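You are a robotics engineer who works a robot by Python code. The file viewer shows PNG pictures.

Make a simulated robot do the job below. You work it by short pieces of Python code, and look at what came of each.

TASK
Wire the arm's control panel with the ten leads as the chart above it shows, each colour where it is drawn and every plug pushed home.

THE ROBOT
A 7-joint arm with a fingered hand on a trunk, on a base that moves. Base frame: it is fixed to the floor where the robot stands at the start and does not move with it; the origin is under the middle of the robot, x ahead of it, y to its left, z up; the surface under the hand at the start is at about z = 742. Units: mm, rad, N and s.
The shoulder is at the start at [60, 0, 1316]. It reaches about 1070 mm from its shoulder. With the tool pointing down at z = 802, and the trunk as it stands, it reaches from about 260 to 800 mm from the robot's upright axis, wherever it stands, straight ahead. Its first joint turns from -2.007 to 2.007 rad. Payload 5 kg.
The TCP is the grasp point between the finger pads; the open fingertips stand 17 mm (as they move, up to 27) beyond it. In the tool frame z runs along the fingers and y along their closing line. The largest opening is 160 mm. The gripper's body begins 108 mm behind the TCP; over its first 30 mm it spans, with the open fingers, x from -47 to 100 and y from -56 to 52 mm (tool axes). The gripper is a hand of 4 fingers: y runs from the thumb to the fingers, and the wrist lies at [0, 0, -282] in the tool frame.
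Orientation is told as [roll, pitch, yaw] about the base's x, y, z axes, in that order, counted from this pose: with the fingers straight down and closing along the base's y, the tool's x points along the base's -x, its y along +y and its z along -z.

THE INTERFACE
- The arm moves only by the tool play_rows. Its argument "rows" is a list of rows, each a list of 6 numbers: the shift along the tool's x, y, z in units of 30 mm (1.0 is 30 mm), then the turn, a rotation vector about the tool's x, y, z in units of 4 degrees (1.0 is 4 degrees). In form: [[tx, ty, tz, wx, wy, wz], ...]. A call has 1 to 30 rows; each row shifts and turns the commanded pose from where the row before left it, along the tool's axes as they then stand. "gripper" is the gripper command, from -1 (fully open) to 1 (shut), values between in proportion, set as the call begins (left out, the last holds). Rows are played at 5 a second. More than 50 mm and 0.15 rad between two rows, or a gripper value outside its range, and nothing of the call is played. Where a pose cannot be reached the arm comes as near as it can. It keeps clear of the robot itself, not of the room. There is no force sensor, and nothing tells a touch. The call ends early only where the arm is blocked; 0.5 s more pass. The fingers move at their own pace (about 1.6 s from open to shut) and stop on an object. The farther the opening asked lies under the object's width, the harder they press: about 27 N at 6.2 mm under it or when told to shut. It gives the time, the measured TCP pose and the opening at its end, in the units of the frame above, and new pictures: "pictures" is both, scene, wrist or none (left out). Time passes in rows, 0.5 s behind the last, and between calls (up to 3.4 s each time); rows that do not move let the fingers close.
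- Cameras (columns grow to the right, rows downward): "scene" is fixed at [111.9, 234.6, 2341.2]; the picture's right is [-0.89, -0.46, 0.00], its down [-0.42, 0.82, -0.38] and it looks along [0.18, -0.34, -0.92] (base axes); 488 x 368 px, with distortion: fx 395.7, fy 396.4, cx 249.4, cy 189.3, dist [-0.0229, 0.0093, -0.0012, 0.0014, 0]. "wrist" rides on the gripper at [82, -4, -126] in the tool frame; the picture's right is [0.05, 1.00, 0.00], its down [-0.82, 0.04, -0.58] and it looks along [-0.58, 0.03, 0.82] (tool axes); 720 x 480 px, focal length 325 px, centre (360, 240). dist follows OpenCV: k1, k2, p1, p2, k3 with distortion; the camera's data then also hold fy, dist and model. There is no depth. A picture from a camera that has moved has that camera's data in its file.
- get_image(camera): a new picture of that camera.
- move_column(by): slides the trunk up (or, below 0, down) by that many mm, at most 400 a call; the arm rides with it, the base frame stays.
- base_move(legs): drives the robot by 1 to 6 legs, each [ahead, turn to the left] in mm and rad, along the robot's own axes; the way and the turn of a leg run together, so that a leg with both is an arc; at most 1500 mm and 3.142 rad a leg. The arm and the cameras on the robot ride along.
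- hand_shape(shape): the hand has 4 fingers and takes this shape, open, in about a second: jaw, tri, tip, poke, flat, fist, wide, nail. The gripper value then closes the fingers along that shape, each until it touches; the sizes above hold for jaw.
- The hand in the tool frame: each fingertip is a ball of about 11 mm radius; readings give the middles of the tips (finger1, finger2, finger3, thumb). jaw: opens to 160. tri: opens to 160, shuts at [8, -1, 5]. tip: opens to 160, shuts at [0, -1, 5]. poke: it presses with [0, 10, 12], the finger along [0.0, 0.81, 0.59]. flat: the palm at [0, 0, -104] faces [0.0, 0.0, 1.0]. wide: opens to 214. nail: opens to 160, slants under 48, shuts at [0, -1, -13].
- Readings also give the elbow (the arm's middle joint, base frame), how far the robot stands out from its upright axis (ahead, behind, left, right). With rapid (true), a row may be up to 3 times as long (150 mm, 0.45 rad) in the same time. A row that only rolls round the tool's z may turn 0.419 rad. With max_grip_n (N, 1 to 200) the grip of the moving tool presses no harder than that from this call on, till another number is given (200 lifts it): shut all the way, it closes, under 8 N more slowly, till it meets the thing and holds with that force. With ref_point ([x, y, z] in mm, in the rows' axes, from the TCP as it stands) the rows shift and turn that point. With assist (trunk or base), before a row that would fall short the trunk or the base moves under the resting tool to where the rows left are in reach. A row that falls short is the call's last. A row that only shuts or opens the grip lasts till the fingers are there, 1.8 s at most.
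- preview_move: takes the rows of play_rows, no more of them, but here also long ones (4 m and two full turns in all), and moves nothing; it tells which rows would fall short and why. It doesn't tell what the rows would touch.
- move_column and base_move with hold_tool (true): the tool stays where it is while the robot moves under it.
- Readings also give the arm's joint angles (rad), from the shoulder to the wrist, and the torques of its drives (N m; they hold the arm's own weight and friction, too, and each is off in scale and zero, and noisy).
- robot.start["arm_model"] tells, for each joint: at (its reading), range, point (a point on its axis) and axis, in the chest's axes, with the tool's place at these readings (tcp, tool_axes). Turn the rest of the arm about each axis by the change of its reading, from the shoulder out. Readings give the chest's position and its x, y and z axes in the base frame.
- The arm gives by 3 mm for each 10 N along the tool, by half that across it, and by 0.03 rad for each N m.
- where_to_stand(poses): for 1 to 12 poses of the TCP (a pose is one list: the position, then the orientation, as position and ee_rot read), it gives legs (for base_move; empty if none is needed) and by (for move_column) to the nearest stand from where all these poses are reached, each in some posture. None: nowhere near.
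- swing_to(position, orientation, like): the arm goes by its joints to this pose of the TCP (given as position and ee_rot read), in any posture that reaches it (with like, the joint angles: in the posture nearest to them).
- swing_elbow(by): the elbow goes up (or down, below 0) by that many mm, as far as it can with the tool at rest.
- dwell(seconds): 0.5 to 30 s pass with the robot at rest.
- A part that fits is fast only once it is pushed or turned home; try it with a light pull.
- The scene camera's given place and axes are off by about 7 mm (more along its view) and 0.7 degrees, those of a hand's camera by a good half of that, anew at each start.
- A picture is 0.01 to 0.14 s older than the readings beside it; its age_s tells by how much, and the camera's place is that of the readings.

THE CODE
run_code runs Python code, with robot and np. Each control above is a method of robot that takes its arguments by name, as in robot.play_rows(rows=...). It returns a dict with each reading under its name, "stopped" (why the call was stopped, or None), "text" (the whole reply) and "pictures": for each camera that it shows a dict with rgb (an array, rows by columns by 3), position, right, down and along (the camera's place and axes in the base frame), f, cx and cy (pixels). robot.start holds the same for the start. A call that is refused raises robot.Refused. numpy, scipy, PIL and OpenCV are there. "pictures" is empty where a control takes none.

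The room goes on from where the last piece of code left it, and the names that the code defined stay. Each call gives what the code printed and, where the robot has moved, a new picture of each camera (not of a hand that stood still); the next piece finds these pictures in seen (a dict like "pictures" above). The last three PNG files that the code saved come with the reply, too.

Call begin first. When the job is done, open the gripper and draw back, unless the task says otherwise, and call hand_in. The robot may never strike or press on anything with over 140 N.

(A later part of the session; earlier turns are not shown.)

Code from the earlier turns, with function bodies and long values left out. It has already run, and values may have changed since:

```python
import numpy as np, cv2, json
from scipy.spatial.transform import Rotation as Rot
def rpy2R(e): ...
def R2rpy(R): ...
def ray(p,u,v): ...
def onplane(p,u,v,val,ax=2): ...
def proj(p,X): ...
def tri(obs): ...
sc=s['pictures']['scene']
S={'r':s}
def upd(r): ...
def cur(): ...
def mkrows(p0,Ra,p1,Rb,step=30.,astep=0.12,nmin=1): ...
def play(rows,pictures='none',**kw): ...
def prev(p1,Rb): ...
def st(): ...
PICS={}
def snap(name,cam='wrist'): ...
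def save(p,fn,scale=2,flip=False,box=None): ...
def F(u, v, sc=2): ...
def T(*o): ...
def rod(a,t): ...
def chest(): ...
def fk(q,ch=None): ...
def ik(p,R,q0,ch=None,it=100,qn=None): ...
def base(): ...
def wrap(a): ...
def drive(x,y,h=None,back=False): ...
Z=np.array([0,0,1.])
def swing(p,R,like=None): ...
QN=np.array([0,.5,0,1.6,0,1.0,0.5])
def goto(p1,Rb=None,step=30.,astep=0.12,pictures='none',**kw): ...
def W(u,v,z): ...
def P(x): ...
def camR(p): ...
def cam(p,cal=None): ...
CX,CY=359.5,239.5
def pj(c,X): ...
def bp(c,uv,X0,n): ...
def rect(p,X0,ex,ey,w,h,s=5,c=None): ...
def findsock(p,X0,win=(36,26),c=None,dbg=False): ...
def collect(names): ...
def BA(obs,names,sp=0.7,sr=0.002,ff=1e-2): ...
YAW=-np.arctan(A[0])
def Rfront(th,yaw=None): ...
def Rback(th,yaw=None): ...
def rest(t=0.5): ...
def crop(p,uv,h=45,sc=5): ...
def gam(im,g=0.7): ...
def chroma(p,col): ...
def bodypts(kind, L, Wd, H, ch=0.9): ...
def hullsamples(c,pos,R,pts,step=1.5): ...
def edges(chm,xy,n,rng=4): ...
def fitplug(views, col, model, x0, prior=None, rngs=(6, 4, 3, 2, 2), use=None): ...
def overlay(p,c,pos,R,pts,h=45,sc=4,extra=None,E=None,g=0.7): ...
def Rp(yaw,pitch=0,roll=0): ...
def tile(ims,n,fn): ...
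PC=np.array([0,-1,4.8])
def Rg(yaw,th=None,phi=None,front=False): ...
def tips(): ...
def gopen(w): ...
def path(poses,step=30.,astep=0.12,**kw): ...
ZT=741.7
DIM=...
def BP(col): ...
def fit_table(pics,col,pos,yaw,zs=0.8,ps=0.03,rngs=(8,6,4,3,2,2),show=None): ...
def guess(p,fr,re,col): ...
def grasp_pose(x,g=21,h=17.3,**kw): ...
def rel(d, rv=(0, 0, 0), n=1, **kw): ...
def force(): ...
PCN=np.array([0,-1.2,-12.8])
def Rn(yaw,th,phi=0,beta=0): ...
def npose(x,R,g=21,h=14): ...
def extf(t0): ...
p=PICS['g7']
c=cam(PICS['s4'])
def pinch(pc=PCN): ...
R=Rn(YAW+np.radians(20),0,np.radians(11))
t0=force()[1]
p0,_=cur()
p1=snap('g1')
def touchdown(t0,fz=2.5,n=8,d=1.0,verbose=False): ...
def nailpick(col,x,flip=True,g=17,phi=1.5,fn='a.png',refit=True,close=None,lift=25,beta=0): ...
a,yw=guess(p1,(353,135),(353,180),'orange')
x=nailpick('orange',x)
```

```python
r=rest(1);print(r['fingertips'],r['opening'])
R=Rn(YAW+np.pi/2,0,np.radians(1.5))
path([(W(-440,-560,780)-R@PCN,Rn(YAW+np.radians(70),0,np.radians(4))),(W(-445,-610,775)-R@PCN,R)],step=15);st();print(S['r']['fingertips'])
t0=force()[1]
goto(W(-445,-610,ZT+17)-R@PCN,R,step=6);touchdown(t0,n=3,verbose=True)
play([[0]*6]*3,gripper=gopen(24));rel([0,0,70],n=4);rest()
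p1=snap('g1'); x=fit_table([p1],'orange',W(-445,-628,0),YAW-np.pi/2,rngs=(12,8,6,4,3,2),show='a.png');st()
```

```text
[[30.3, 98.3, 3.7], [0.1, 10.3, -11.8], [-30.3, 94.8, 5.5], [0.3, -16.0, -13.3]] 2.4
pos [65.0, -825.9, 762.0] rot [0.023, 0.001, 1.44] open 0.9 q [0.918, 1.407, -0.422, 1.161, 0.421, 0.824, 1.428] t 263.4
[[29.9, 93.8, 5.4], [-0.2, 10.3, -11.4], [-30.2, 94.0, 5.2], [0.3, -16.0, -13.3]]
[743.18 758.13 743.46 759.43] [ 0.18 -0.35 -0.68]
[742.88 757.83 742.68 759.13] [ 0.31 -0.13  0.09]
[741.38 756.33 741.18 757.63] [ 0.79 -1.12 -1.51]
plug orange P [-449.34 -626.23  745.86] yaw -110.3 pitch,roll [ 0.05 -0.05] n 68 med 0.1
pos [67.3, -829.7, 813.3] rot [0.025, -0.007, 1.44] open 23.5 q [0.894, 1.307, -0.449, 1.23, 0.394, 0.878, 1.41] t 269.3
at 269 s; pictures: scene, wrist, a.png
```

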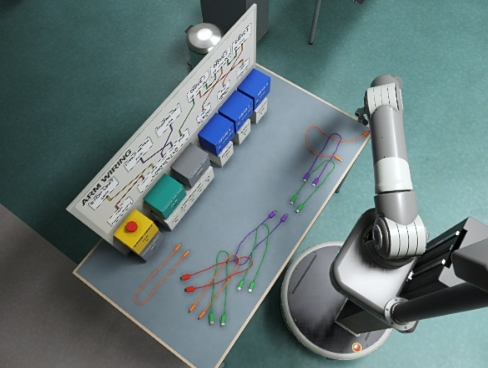

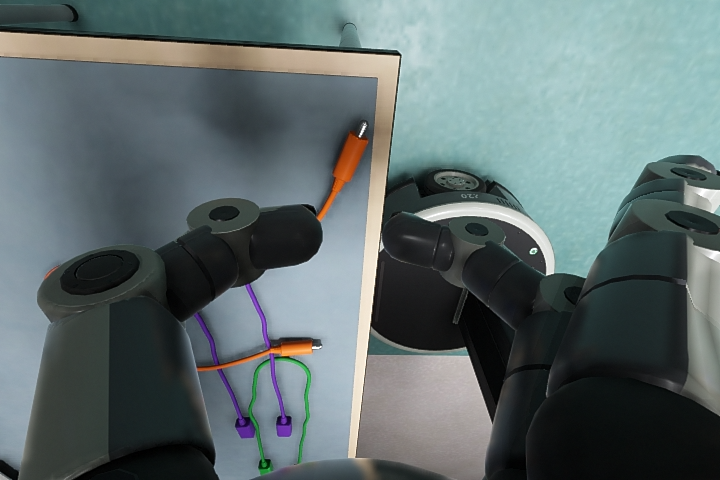

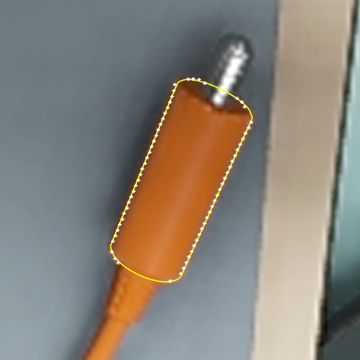

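```python
TH=np.radians(64)
def Rt(yaw,th=None,rho=2.0,phi=3.5):
    th=TH if th is None else th
    return Rot.from_euler('z',yaw).as_matrix()@Rot.from_euler('x',np.radians(rho)).as_matrix()@Rfront(th,0)@Rot.from_euler('x',-np.radians(phi)).as_matrix()
def tpose(x,R,g=21,h=13):
    c=np.array([x[0],x[1],ZT+h])-g*np.array([np.cos(x[3]),np.sin(x[3]),0]); return c-R@PC
upd(robot.hand_shape(shape='tip'));play([[0]*6],gripper=gopen(23))
R=Rt(x[3]); print(prev(tpose(x,R)+Z*50,R))
goto(tpose(x,R)+Z*50,R);rest();st();p1=snap('g1')
x=fit_table([p1],'orange',x[:3],x[3],show='a.png')
```

```text
would fall short: row 4 (row 4: the arm would meet the robot's body; short by 1.0 mm and 0.105 rad; another posture of the arm reaches the last pose; with assist the robot looks for a place from which the rows are in reach)
fingertips at the last pose, as now bent (base frame): [[-35.0, -756.0, 839.0], [54.0, -814.0, 805.0], [-21.0, -734.0, 785.0], [91.0, -835.0, 805.0]]
!! short 1.1 0.121 None ["out of reach, approached as far as the arm can: row 10 (row 10: the arm would meet the robot's body; short by 1.0 mm and 0.122 rad)"]
pos [71.4, -820.7, 806.7] rot [0.038, 1.005, 1.104] open 23.0 q [-0.058, 1.948, -1.108, 1.571, 0.932, 0.312, 2.571] t 275.6
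Traceback (most recent call last):
  File "code39", line 10, in <module>
    goto(tpose(x,R)+Z*50,R);rest();st();p1=snap('g1')
    ~~~~^^^^^^^^^^^^^^^^^^^
  File "code15", line 8, in goto
    print('!! short',round(e,1),round(a,3),r['stopped'], [l for l in r['text'].split('\n') if 'short' in l or 'block' in l]); st(); raise RuntimeError('short')
                                                                                                                                    ^^^^^^^^^^^^^^^^^^^^^^^^^^^
RuntimeError: short
at 276 s; pictures: scene, wrist
```

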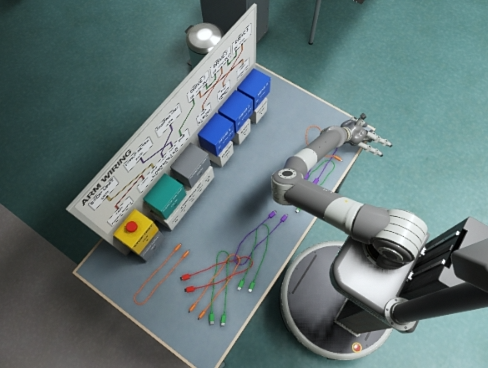

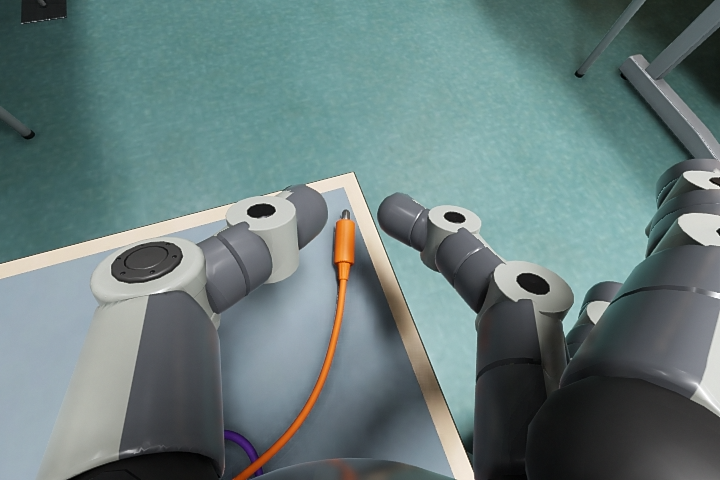

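```python
r=upd(robot.move_column(by=-170,hold_tool=True));st();print(r['elbow'],r['chest position'],r['stopped'])
r=upd(robot.swing_elbow(by=120));st();print(r['elbow'],r['stopped'])
goto(tpose(x,R)+Z*50,R);rest();st();p1=snap('g1')
x=fit_table([p1],'orange',x[:3],x[3],show='a.png')
```

```text
pos [72.6, -821.4, 808.6] rot [0.031, 1.008, 1.092] open 23.0 q [-0.068, 1.55, -1.147, 1.845, 0.857, 0.243, 2.323] t 278.7
[275.1, -261.6, 1117.1] [-169.9, -197.8, 1128.2] None
pos [72.3, -819.9, 807.3] rot [0.031, 1.008, 1.092] open 23.0 q [-0.037, 1.557, -1.084, 1.812, 0.646, 0.192, 2.573] t 280.0
[271.6, -274.5, 1138.9] None
pos [71.5, -820.4, 805.7] rot [-0.015, 1.116, 1.023] open 23.0 q [-0.124, 1.74, -1.169, 1.78, 0.681, 0.286, 2.683] t 281.3
plug orange P [-450.14 -628.35  747.57] yaw -110.6 pitch,roll [-0.11  0.01] n 70 med 0.08
at 281 s; pictures: scene, wrist, a.png
```

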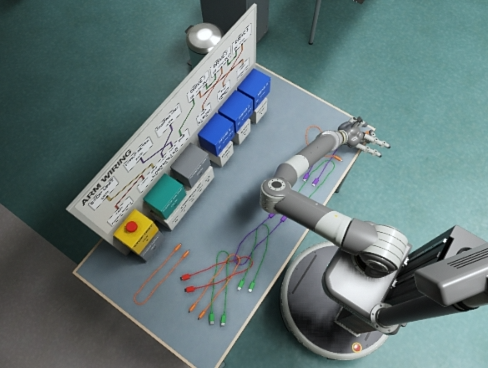

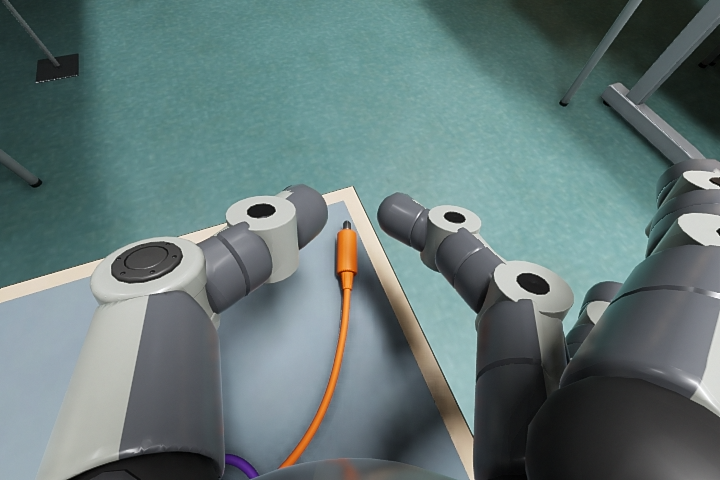

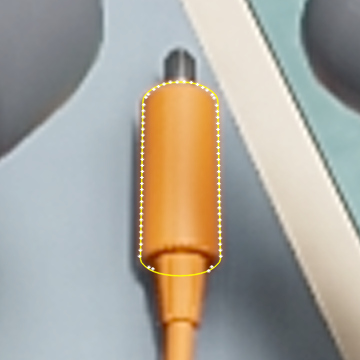

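```python
R=Rt(x[3]);pg=tpose(x,R)
q,e=ik(pg+Z*50,R,[0.6,1.3,0,1.8,1.2,-1.3,2.0],qn=np.array([0.6,1.3,0,1.8,1.2,-1.3,2.0]));print(q,e)
goto(pg+Z*110,R)
try:
    swing(pg+Z*110,R,q);st()
except robot.Refused as e: print(e)
goto(pg+Z*20,R);rest();p2=snap('g2');x=fit_table([p2],'orange',x[:3],x[3],rngs=(5,3,2,2));R=Rt(x[3]);pg=tpose(x,R)
goto(pg+Z*5,R);t0=force()[1];st()
touchdown(t0,n=9,verbose=True)
save(snap('g3'),'a.png',4,box=(230,130,490,310))
```

```text
[ 0.81  1.09  0.03  1.77  1.68 -1.24  1.61] 2.9527135877868084e-06
pos [70.9, -823.0, 865.4] rot [-0.014, 1.117, 1.015] open 23.0 q [0.766, 0.949, -0.021, 1.848, 1.719, -1.182, 1.529] t 286.5
plug orange P [-450.69 -628.62  747.07] yaw -110.3 pitch,roll [-0.35 -0.01] n 80 med 0.06
pos [70.8, -823.7, 761.4] rot [-0.012, 1.122, 1.024] open 23.0 q [0.745, 1.187, -0.051, 1.712, 1.672, -1.182, 1.649] t 288.9
[793.84 758.59 740.19 759.88] [0. 0. 0.]
[793.94 758.69 740.29 759.98] [-0.13 -0.54 -1.12]
[791.84 756.59 738.19 757.88] [ 0.01  0.29 -0.51]
[791.84 756.59 738.19 757.88] [ 0.01 -0.16 -0.12]
[790.24 754.99 736.59 756.28] [-0.22 -0.78 -0.77]
[790.02 754.93 736.47 756.31] [0.   0.94 0.87]
[788.82 753.73 735.27 755.11] [ 0.58 -0.96 -0.19]
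[788.62 753.63 734.96 755.04] [-0.28  0.13  2.36]
[788.21 753.41 734.5  754.89] [ 0.08 -2.4   3.41]
at 292 s; pictures: scene, wrist, a.png
```

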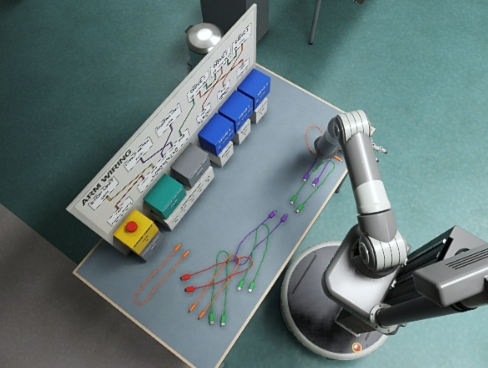

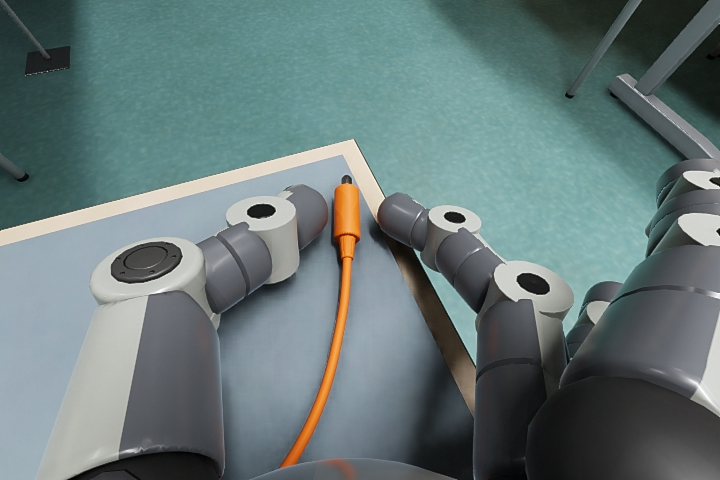

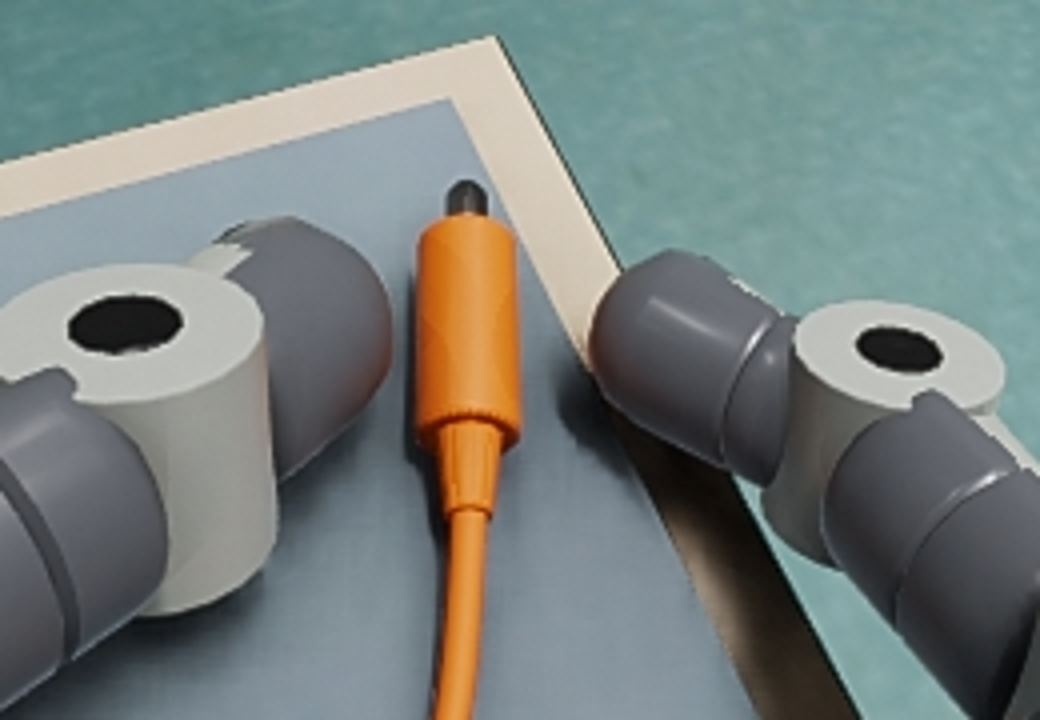

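```python
PC=np.array([0,1.3,4.8]);PCN=np.array([0,0.7,-12.8])
Rc=cur()[1]; rel(Z*1.2-Rc[:,1]*2.6); print(tips()[:,2],extf(t0))
ims=[crop(snap('g3'),(355,215),60,4)]
r=play([[0]*6]*4,gripper=gopen(5));print(r['opening'],r['fingertips'],tips()[:,2],extf(t0));ims.append(crop(snap('g4'),(355,215),60,4))
r=rel([0,0,25],n=5);print(r['opening'],r['fingertips']);ims.append(crop(snap('g5'),(355,215),60,4))
r=rest(5);print(r['opening'],r['fingertips']);ims.append(crop(snap('g6'),(355,215),60,4))
tile([gam(i) for i in ims],2,'a.png')
```

```text
[789.52 754.63 735.8  755.56] [-1.62 -0.06  2.77]
5.8 [[29.7, 100.1, 0.7], [0.2, 8.3, 4.7], [-29.6, 102.2, 0.5], [-0.8, -13.7, 3.5]] [784.52 756.98 731.11 756.78] [ 0.72  1.2  10.4 ]
5.0 [[30.1, 123.2, -14.1], [-0.1, 13.0, 5.8], [-30.3, 122.4, -12.7], [1.4, -15.1, 3.5]]
5.0 [[30.2, 123.4, -13.6], [-0.1, 13.0, 5.8], [-30.3, 122.4, -12.7], [1.4, -15.1, 3.5]]
at 301 s; pictures: scene, wrist, a.png
```

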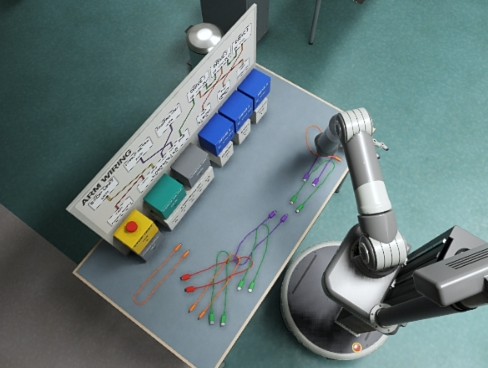

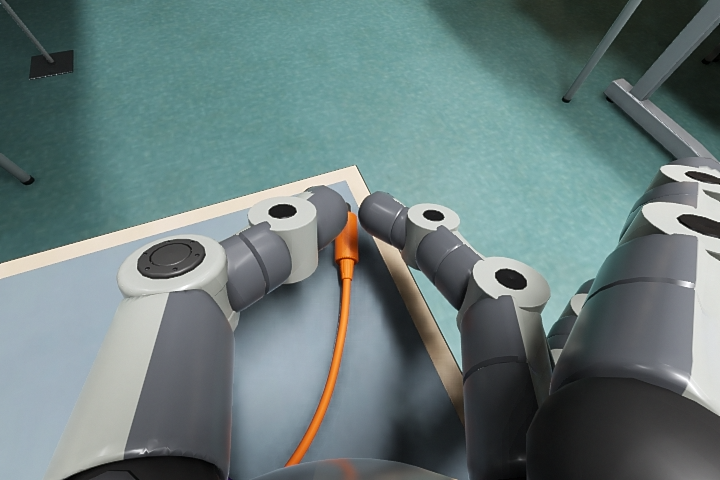

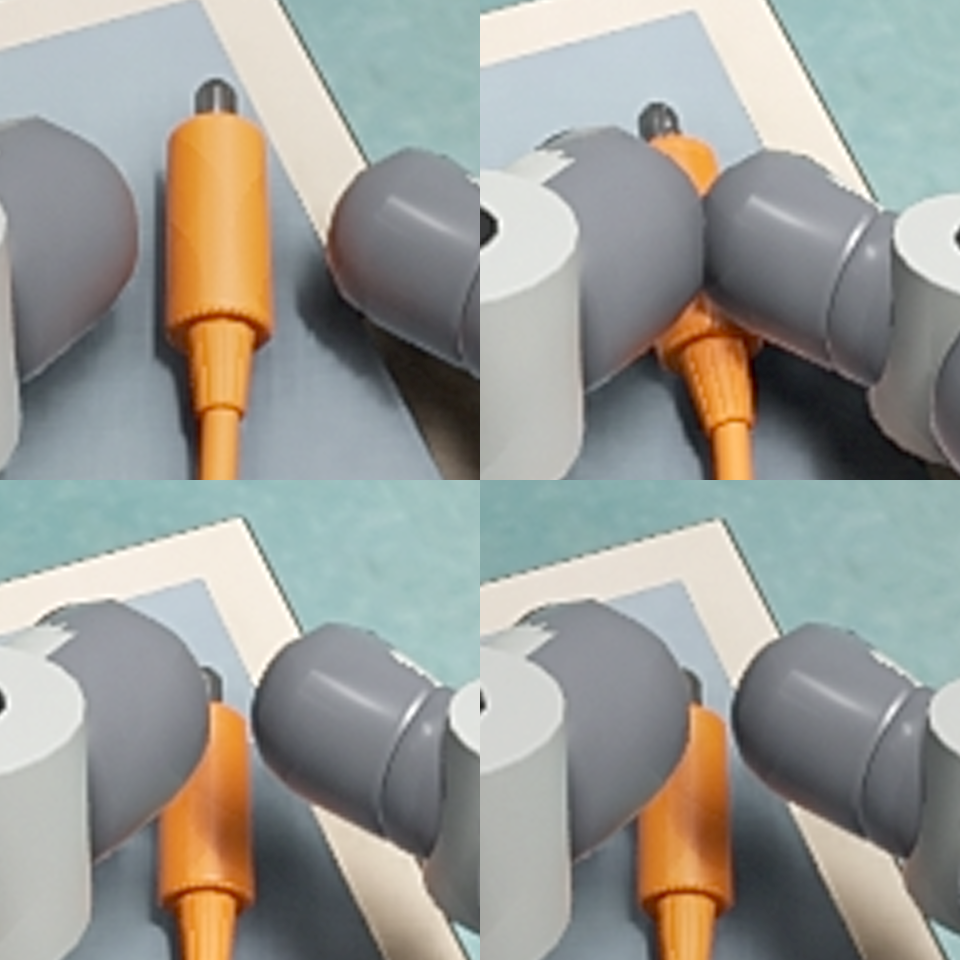

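```python
play([[0]*6],gripper=gopen(23));rest();p2=snap('g2');x=fit_table([p2],'orange',x[:3],x[3]);R=Rt(x[3]);pg=tpose(x,R)
goto(pg+Z*8,R);goto(pg+Z*3,R);t0=force()[1]
touchdown(t0,fz=2,n=7,verbose=True)
ims=[crop(snap('g3'),(355,215),60,4)]
r=play([[0]*6],gripper=1,max_grip_n=3);print(r['opening'],r['fingertips'],tips()[:,2],extf(t0));ims.append(crop(snap('g4'),(355,215),60,4))
r=play([[0]*6]*3);print(r['opening'],r['fingertips'],tips()[:,2],extf(t0));ims.append(crop(snap('g4'),(355,215),60,4))
r=rel([0,0,20],n=5);print(r['opening'],r['fingertips']);ims.append(crop(snap('g5'),(355,215),60,4))
r=rest(5);print(r['opening'],r['fingertips']);ims.append(crop(snap('g6'),(355,215),60,4))
tile([gam(i) for i in ims],3,'a.png')
```

```text
plug orange P [-447.82 -626.37  747.51] yaw -110.2 pitch,roll [-0.25 -0.  ] n 81 med 0.06
[789.85 755.49 735.17 756.57] [0. 0. 0.]
[790.24 755.88 735.61 756.96] [0.31 1.12 1.56]
[790.35 755.99 735.67 757.07] [ 0.08 -0.38  0.03]
[788.24 753.88 733.61 754.96] [0.04 0.6  0.87]
[787.79 753.47 733.13 754.58] [0.21 0.43 2.33]
4.6 [[30.1, 115.0, -6.9], [-0.6, 10.7, 6.1], [-29.9, 116.1, -8.2], [-0.5, -17.9, 5.0]] [786.24 754.34 732.93 755.29] [1.59 0.11 4.41]
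4.6 [[30.1, 115.0, -6.9], [-0.6, 10.7, 6.1], [-29.5, 110.4, -4.4], [-0.5, -17.9, 5.0]] [786.24 754.34 731.69 755.29] [1.31 0.57 4.23]
4.5 [[30.1, 115.0, -6.9], [0.4, 12.5, 6.0], [-29.5, 110.4, -4.4], [0.1, -16.8, 3.9]]
4.5 [[30.1, 115.0, -6.9], [0.4, 12.5, 6.0], [-29.5, 110.4, -4.4], [0.1, -16.8, 3.9]]
at 314 s; pictures: scene, wrist, a.png
```

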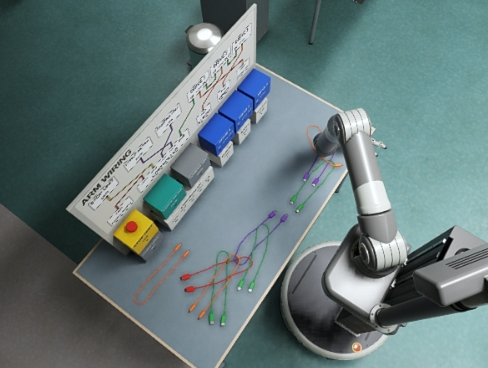

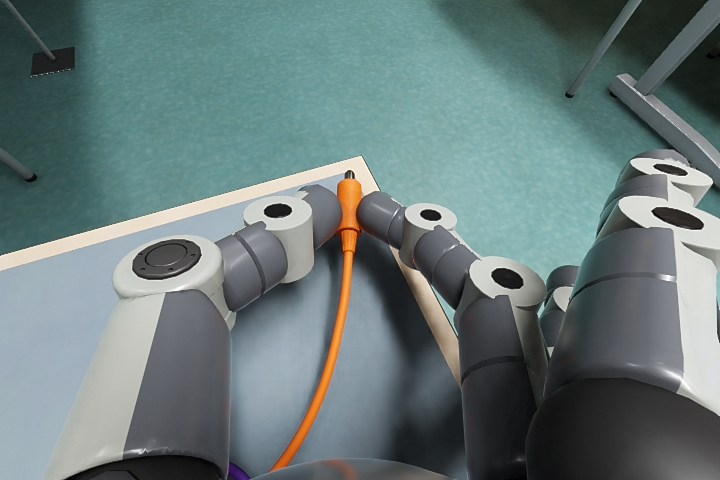

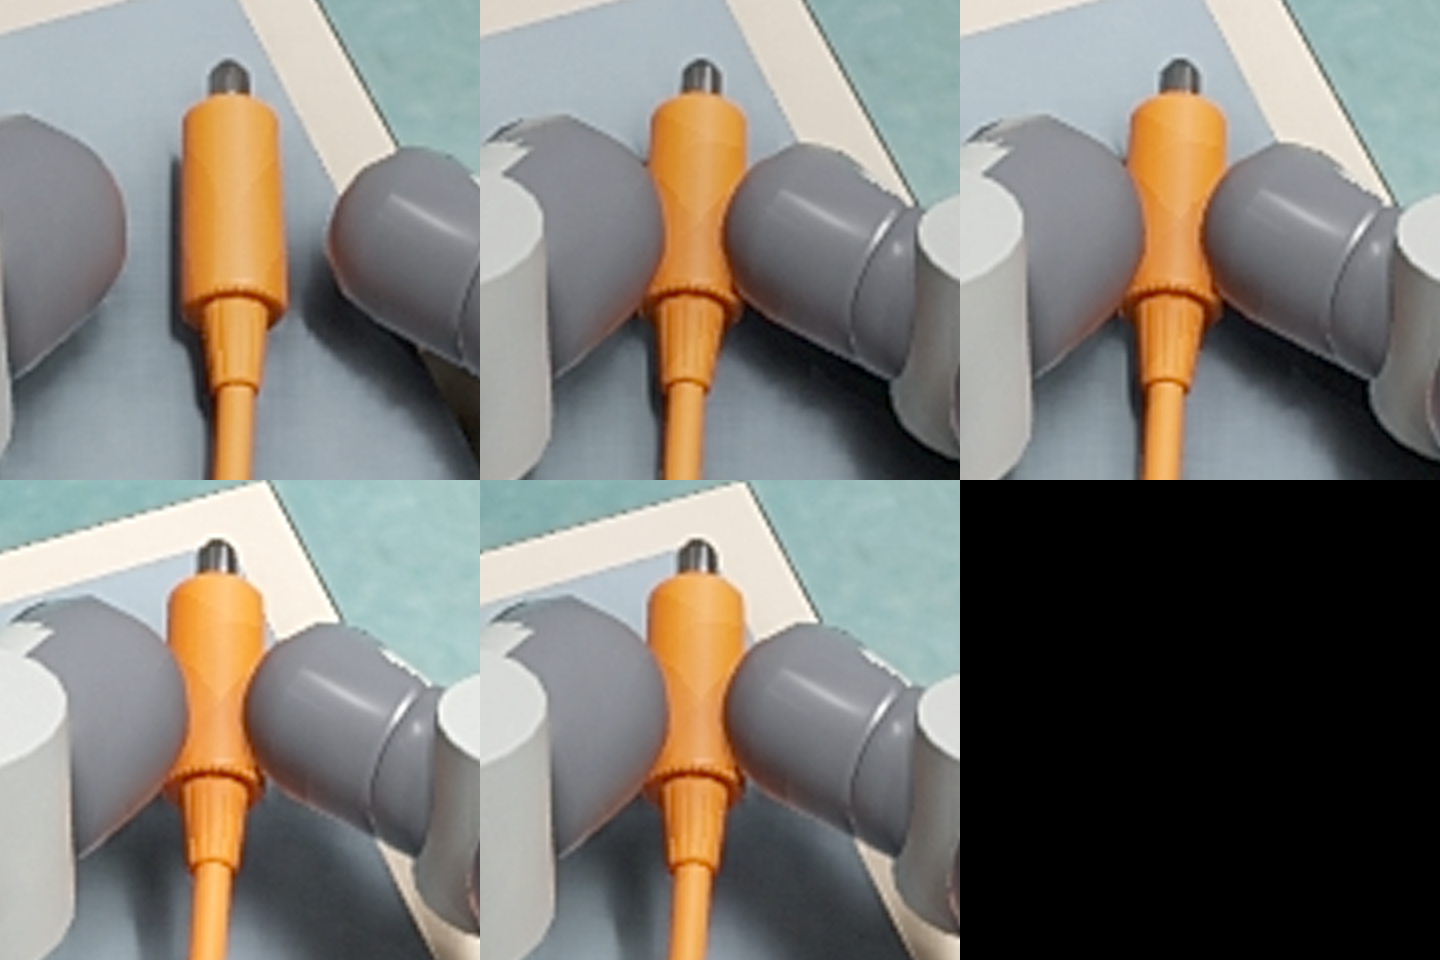

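```python
ims=[gam(crop(snap('h0'),(355,215),60,4))]
r=play([[0]*6],max_grip_n=4,gripper=1)
R=Rt(YAW-np.radians(70))
goto(W(-400,-580,900),R,step=15);ims.append(gam(crop(snap('h1'),(355,215),60,4)));st()
R=Rt(YAW-np.radians(30))
goto(W(-330,-560,1050),R,step=15);ims.append(gam(crop(snap('h2'),(355,215),60,4)));st();print(S['r']['fingertips'])
tile(ims,3,'a.png');save(snap('sc','scene'),'b.png',5,box=(220,60,400,230))
```

```text
pos [116.3, -803.8, 900.5] rot [-0.019, 1.113, 1.712] open 4.6 q [0.871, 0.726, -0.093, 2.238, 0.648, -1.08, 1.866] t 316.4
pos [187.9, -792.1, 1049.6] rot [-0.016, 1.111, 2.42] open 0.2 q [1.241, 0.384, 0.042, 2.155, -0.782, -0.777, 2.325] t 319.3
[[30.2, 113.5, -5.2], [-0.3, 7.6, 6.5], [-30.0, 106.8, -0.9], [-0.1, -12.9, 3.3]]
at 319 s; pictures: scene, wrist, a.png, b.png
```

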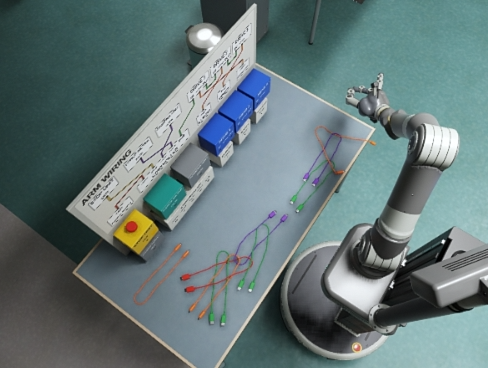

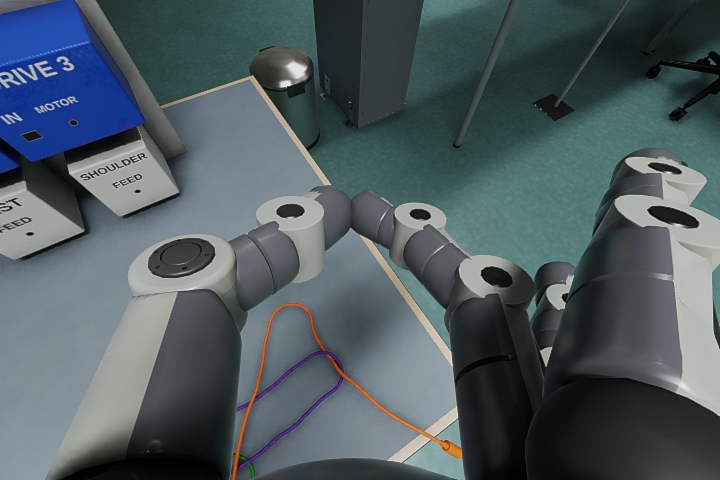

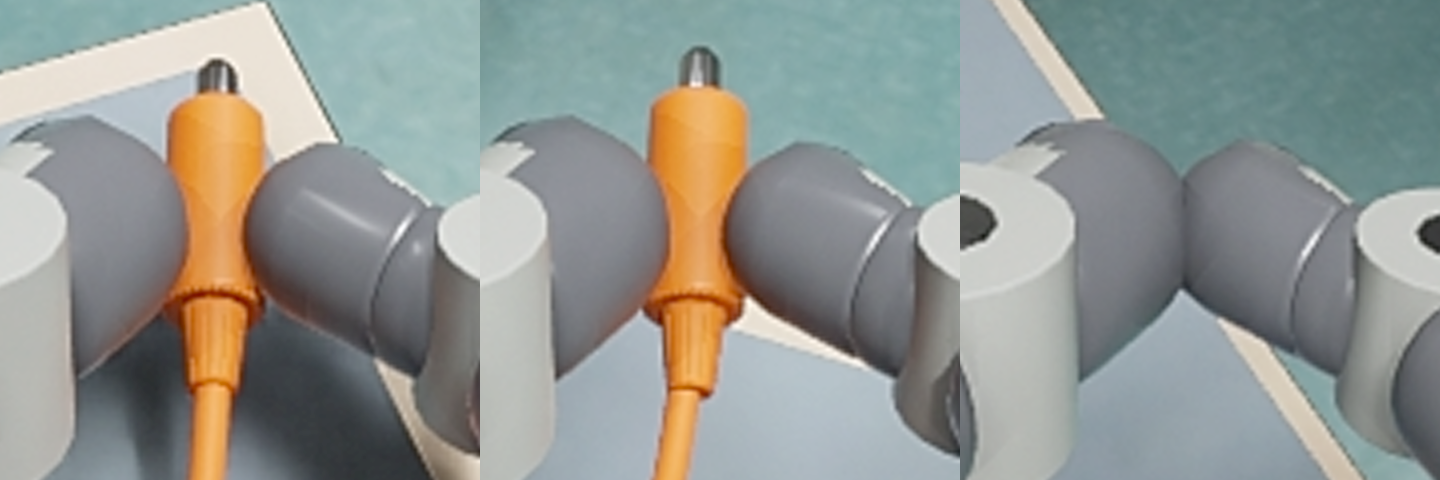

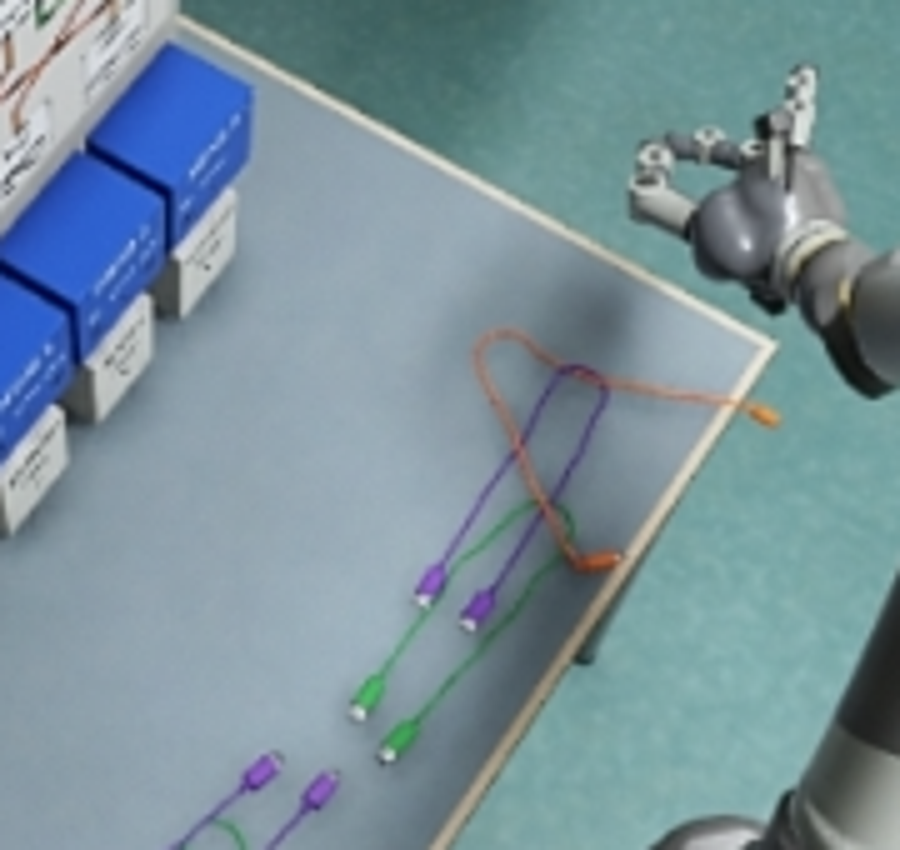

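```python
play([[0]*6],gripper=gopen(26),max_grip_n=200)
pa=snap('f0'); print(P(bp(cam(pa),(455,452),Z*740,Z)),P(onplane(sc,373,143,740)))
R=Rt(YAW-np.radians(110),np.radians(40))
goto(W(-450,-570,880),R);rest();pa=snap('f1');st()
goto(W(-510,-560,830),R);rest();pb=snap('f2');st()
tile([pa['rgb'],pb['rgb']],2,'a.png')
```

```text
[-491.81 -605.77  740.  ] [-497.44 -610.16  740.  ]
pos [68.2, -787.6, 880.8] rot [0.014, 0.694, 1.055] open 25.9 q [-0.033, 1.241, -1.262, 1.937, 0.965, 0.581, 1.754] t 323.9
pos [9.4, -768.3, 830.8] rot [0.017, 0.695, 1.066] open 25.9 q [0.108, 1.101, -1.04, 2.07, 1.25, 0.25, 1.524] t 325.5
at 325 s; pictures: scene, wrist, a.png
```

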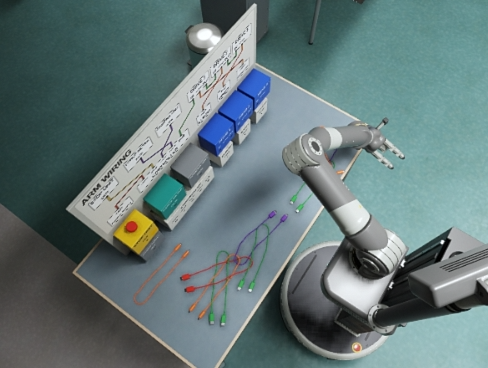

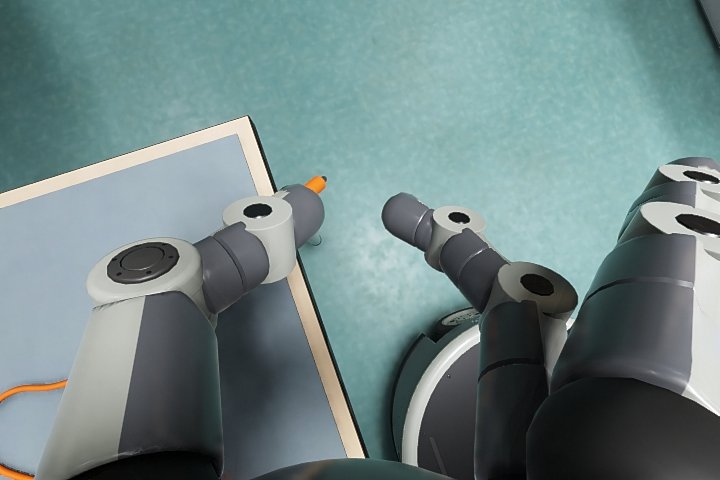

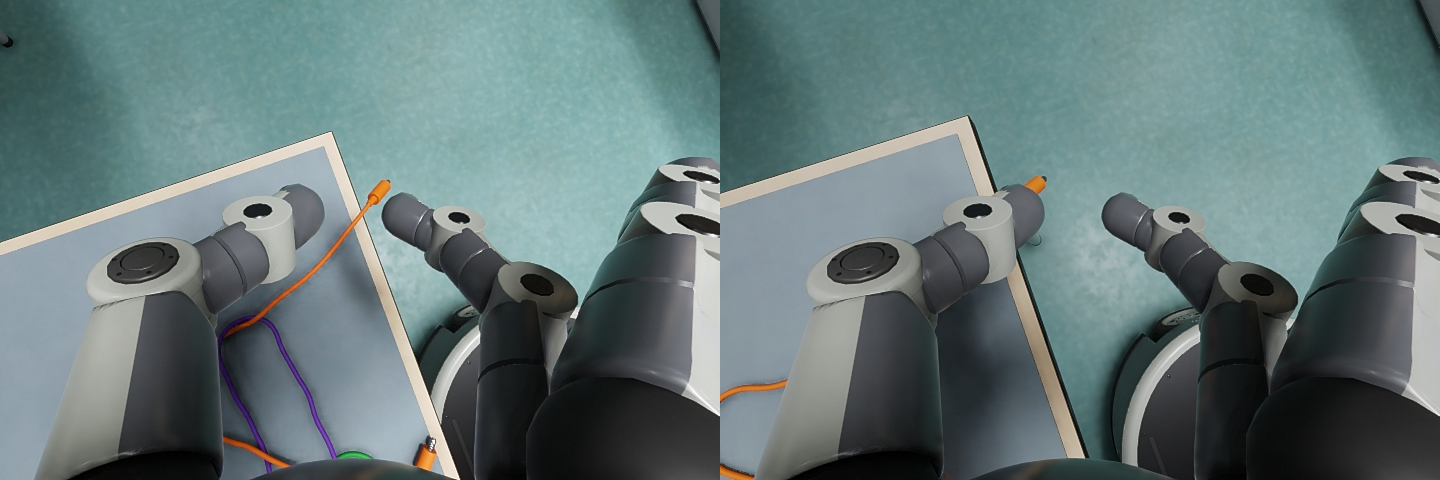

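```python
def fit_free(pics,col,x0,rngs=(8,6,4,3,2,2),show=None,sp=15,sa=0.4,sroll=0.2):
    pts=BP(col); x0=np.array(x0,float)
    if DIM[col][0]=='cyl': sroll=0.001
    model=lambda x:(x[:3],Rp(x[3],x[4],x[5]),pts)
    views=[(p,cam(p)) for p in pics]
    use=lambda X,xy:~((X[:,0]<-27)&(np.abs(X[:,1])<4))&~((X[:,0]>-1)&(np.abs(X[:,1])<DIM[col][2]/2-1.5)&(col=='green'))
    x,inf=fitplug(views,col,model,x0,lambda x:np.r_[(x[:3]-x0[:3])/sp,(x[3:5]-x0[3:5])/sa,(x[5]-x0[5])/sroll],rngs,use)
    print('plug',col,'P',P(x[:3]),'yaw',round(np.degrees(wrap(x[3]-YAW)),1),'pitch,roll',np.degrees(x[4:6]),'n',inf['n'],'med',round(inf['med'],2),'sd',inf['sd'][:3],np.degrees(inf['sd'][3:]))
    if show: tile([overlay(p,c,*model(x),E=d[5]) for (p,c),d in zip(views,inf['D'])],len(views),show)
    return x
def tri2(obs):
    A=np.zeros((3,3));b=np.zeros(3)
    for p,uv in obs:
        c=cam(p); d=c[1]@np.array([(uv[0]-CX)/c[2],(uv[1]-CY)/c[2],1]);d/=np.linalg.norm(d);M=np.eye(3)-np.outer(d,d);A+=M;b+=M@c[0]
    return np.linalg.solve(A,b)
print(P(tri2([(pa,(385,184)),(pb,(322,181))])))
R=Rt(YAW-np.radians(145),np.radians(45))
goto(W(-450,-575,810),R);rest();pc=snap('f3');st()
tile([pc['rgb']],1,'a.png')
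```

```text
[-507.37 -615.63  693.62]
pos [68.5, -794.3, 808.9] rot [0.009, 0.793, 0.445] open 25.9 q [0.08, 1.698, -1.422, 1.468, 0.571, 1.262, 2.498] t 327.6
at 328 s; pictures: scene, wrist, a.png
```

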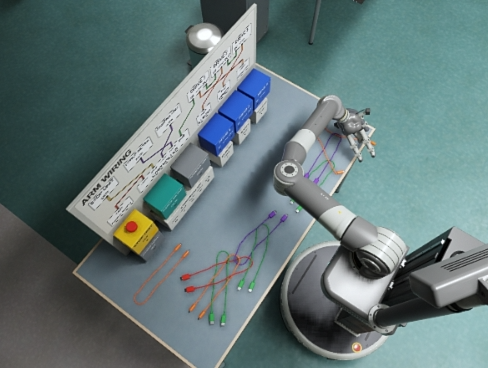

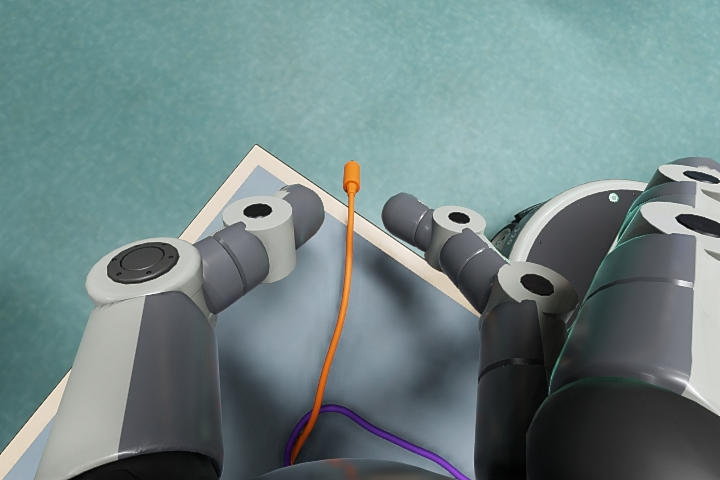

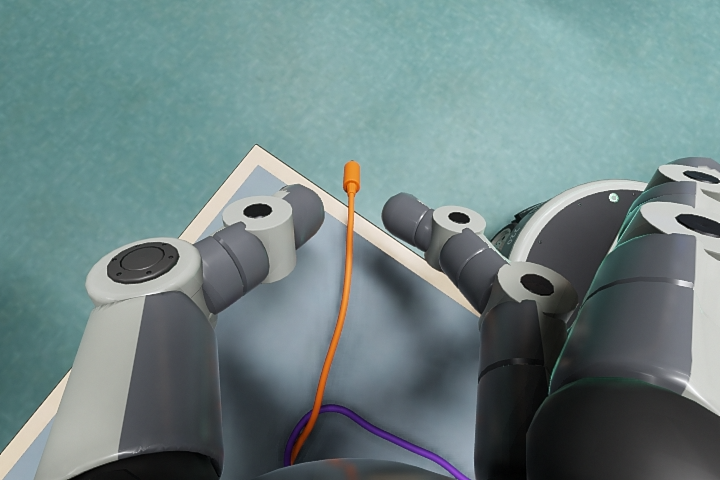

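```python
fr=tri2([(pa,(385,184)),(pb,(322,181)),(pc,(352,167))]); re=tri2([(pa,(376,198)),(pc,(351,185))]);d=fr-re;print(P(fr),P(re),np.linalg.norm(d))
x=fit_free([pa,pc],'orange',[*fr,np.arctan2(d[1],d[0]),np.arcsin(d[2]/np.linalg.norm(d)),0],show='a.png')
```

```text
[-506.74 -613.81  702.77] [-487.91 -600.73  726.14] 32.73559482570073
plug orange P [-504.75 -612.69  709.67] yaw -147.1 pitch,roll [-38.58   0.  ] n 88 med 0.17 sd [0.81 0.4  1.86] [0.48 1.62 0.06]
at 328 s; pictures: a.png
```

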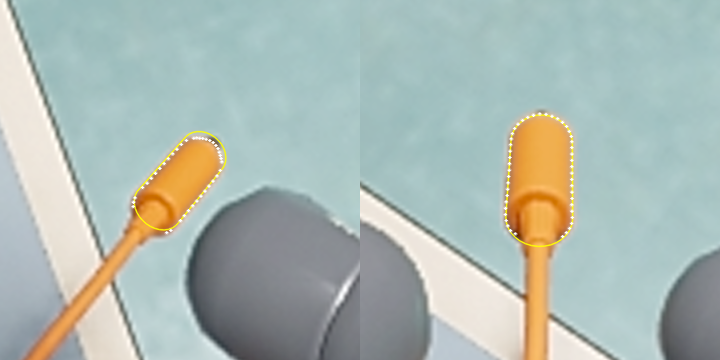

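```python
goto(W(-430,-520,870),Rt(YAW-np.radians(145),np.radians(30)))
upd(robot.hand_shape(shape='nail'));play([[0]*6],gripper=gopen(23))
goto(W(-430,-450,830),Rn(YAW+np.radians(35),0));rest();st();p1=snap('g1');save(p1,'a.png',2)
```

```text
pos [101.2, -670.0, 831.7] rot [0.007, 0.0, 0.482] open 22.9 q [0.152, 1.114, -1.178, 1.918, 0.866, 1.271, 1.868] t 335.0
at 335 s; pictures: scene, wrist, a.png
```

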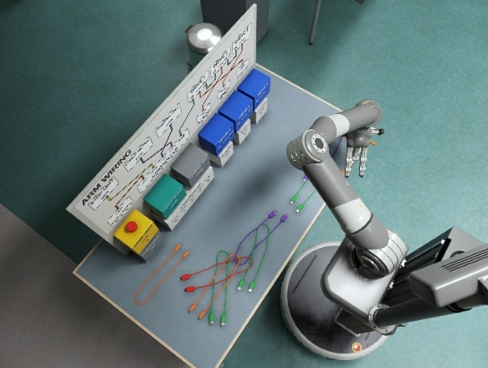

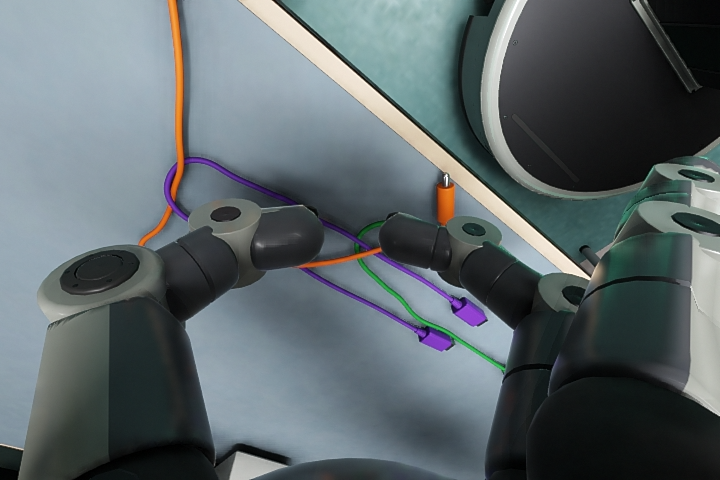

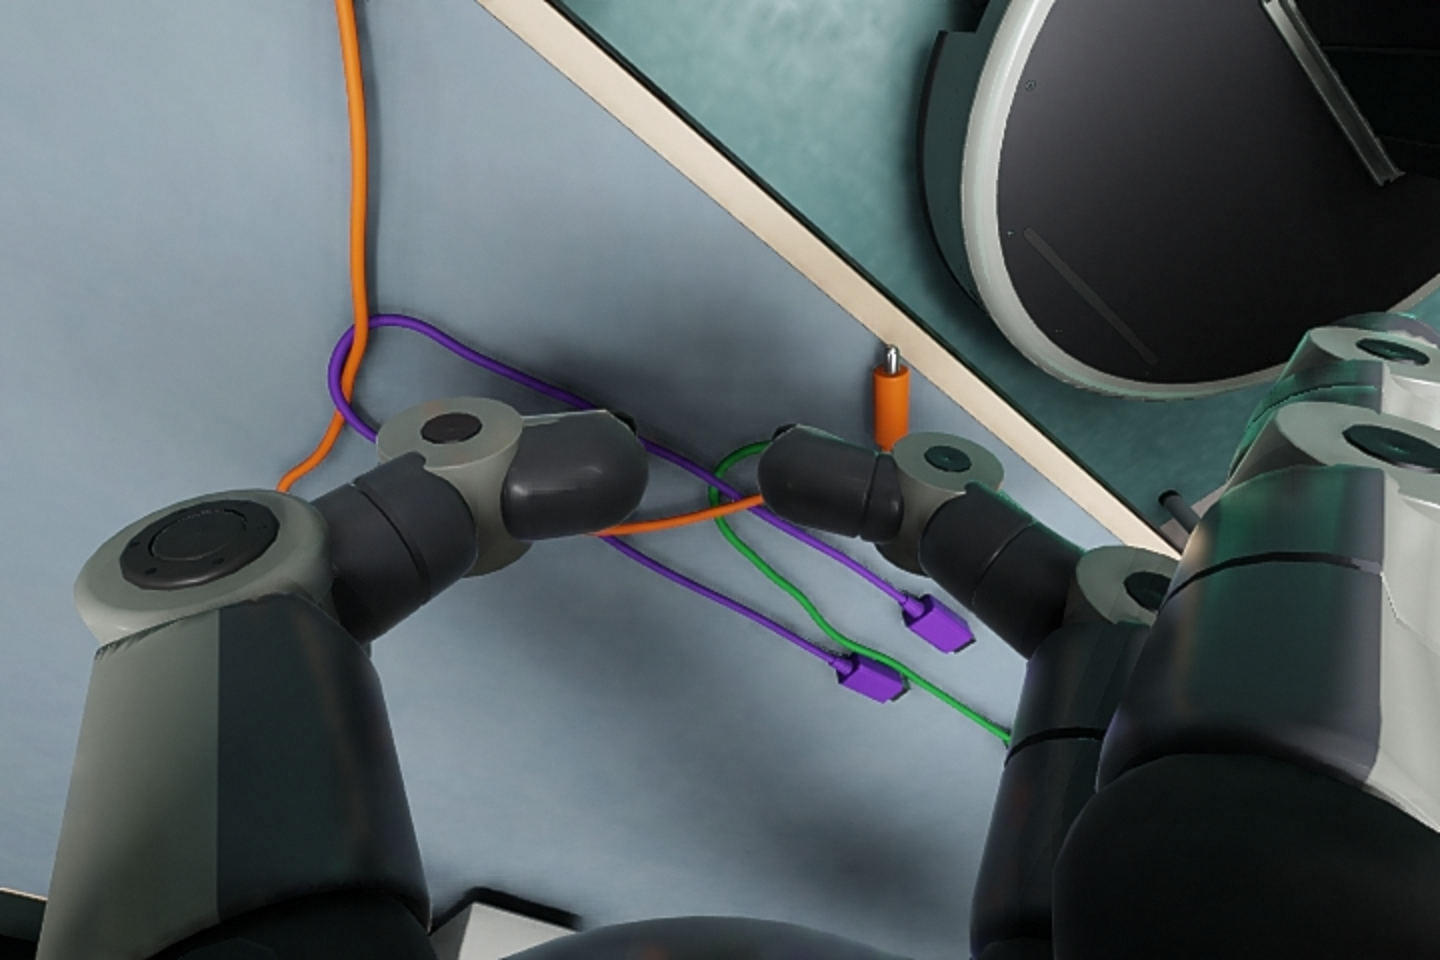

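```python
a,yw=guess(p1,(446,187),(445,222),'orange');print(P(a),np.degrees(yw-YAW))
R=Rn(yw+np.pi,0,np.radians(1.5)); x=np.array([*a,yw,0,0])
goto(npose(x,R)+Z*55,R);rest();p1=snap('g1');x=fit_table([p1],'orange',a,yw,show='a.png');st()
```

```text
[-451.87 -384.06  747.7 ] -134.43120663663623
plug orange P [-453.06 -385.54  745.05] yaw -133.5 pitch,roll [0.02 0.01] n 76 med 0.07
pos [107.0, -590.0, 796.1] rot [0.024, -0.001, 0.659] open 22.9 q [0.007, 1.079, -1.127, 2.115, 0.977, 1.145, 1.703] t 336.6
at 337 s; pictures: scene, wrist, a.png
```

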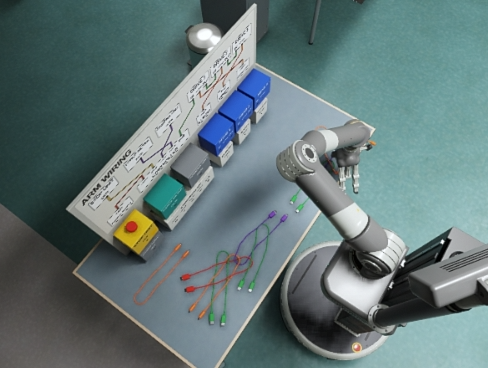

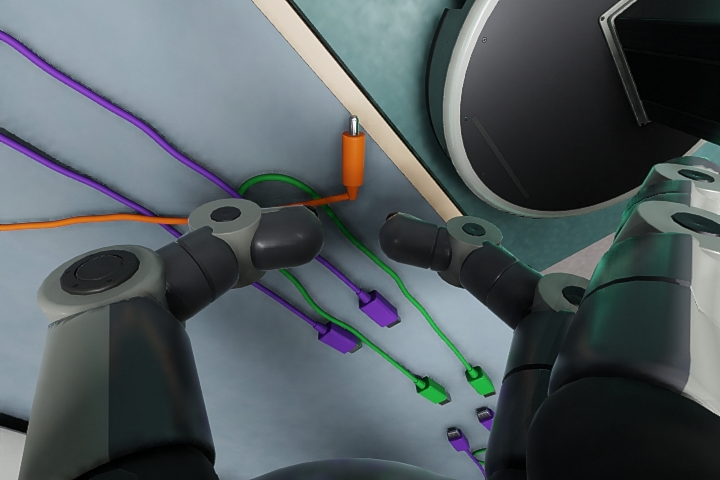

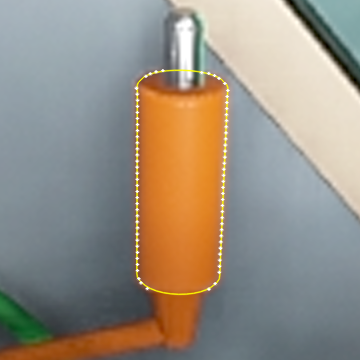

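```python
x=nailpick('orange',x,g=14,refit=False)
ims=[]
def scv(box=(200,40,420,260),s=3):
    p=snap('sc','scene'); return cv2.resize(p['rgb'][box[1]:box[3],box[0]:box[2]],None,fx=s,fy=s,interpolation=cv2.INTER_CUBIC)
R=Rn(YAW+np.radians(90),0,0)
goto(W(-330,-400,950),R,step=15);ims.append(scv());st()
goto(W(-250,-380,1130),R,step=15);ims.append(scv());st();print(S['r']['fingertips'])
tile(ims,2,'b.png')
```

```text
down False [757.83 754.33 760.26 754.96] [ 0.15 -1.3  -0.14]
held 3.7 [-0.3, 11.5, -11.6] [0.0, -15.3, -15.1]
pos [208.6, -634.4, 949.0] rot [0.002, 0.0, 1.435] open 3.7 q [-0.028, 0.812, -1.166, 1.805, 0.464, 1.316, 1.351] t 347.4
pos [290.1, -622.3, 1129.5] rot [0.001, 0.004, 1.441] open 3.6 q [-0.079, 0.695, -1.234, 1.41, 0.093, 1.789, 1.461] t 350.6
[[30.6, 101.1, 3.1], [-0.3, 11.5, -11.6], [-29.9, 93.7, 4.0], [-0.4, -14.9, -13.4]]
at 351 s; pictures: scene, wrist, a.png, b.png
```

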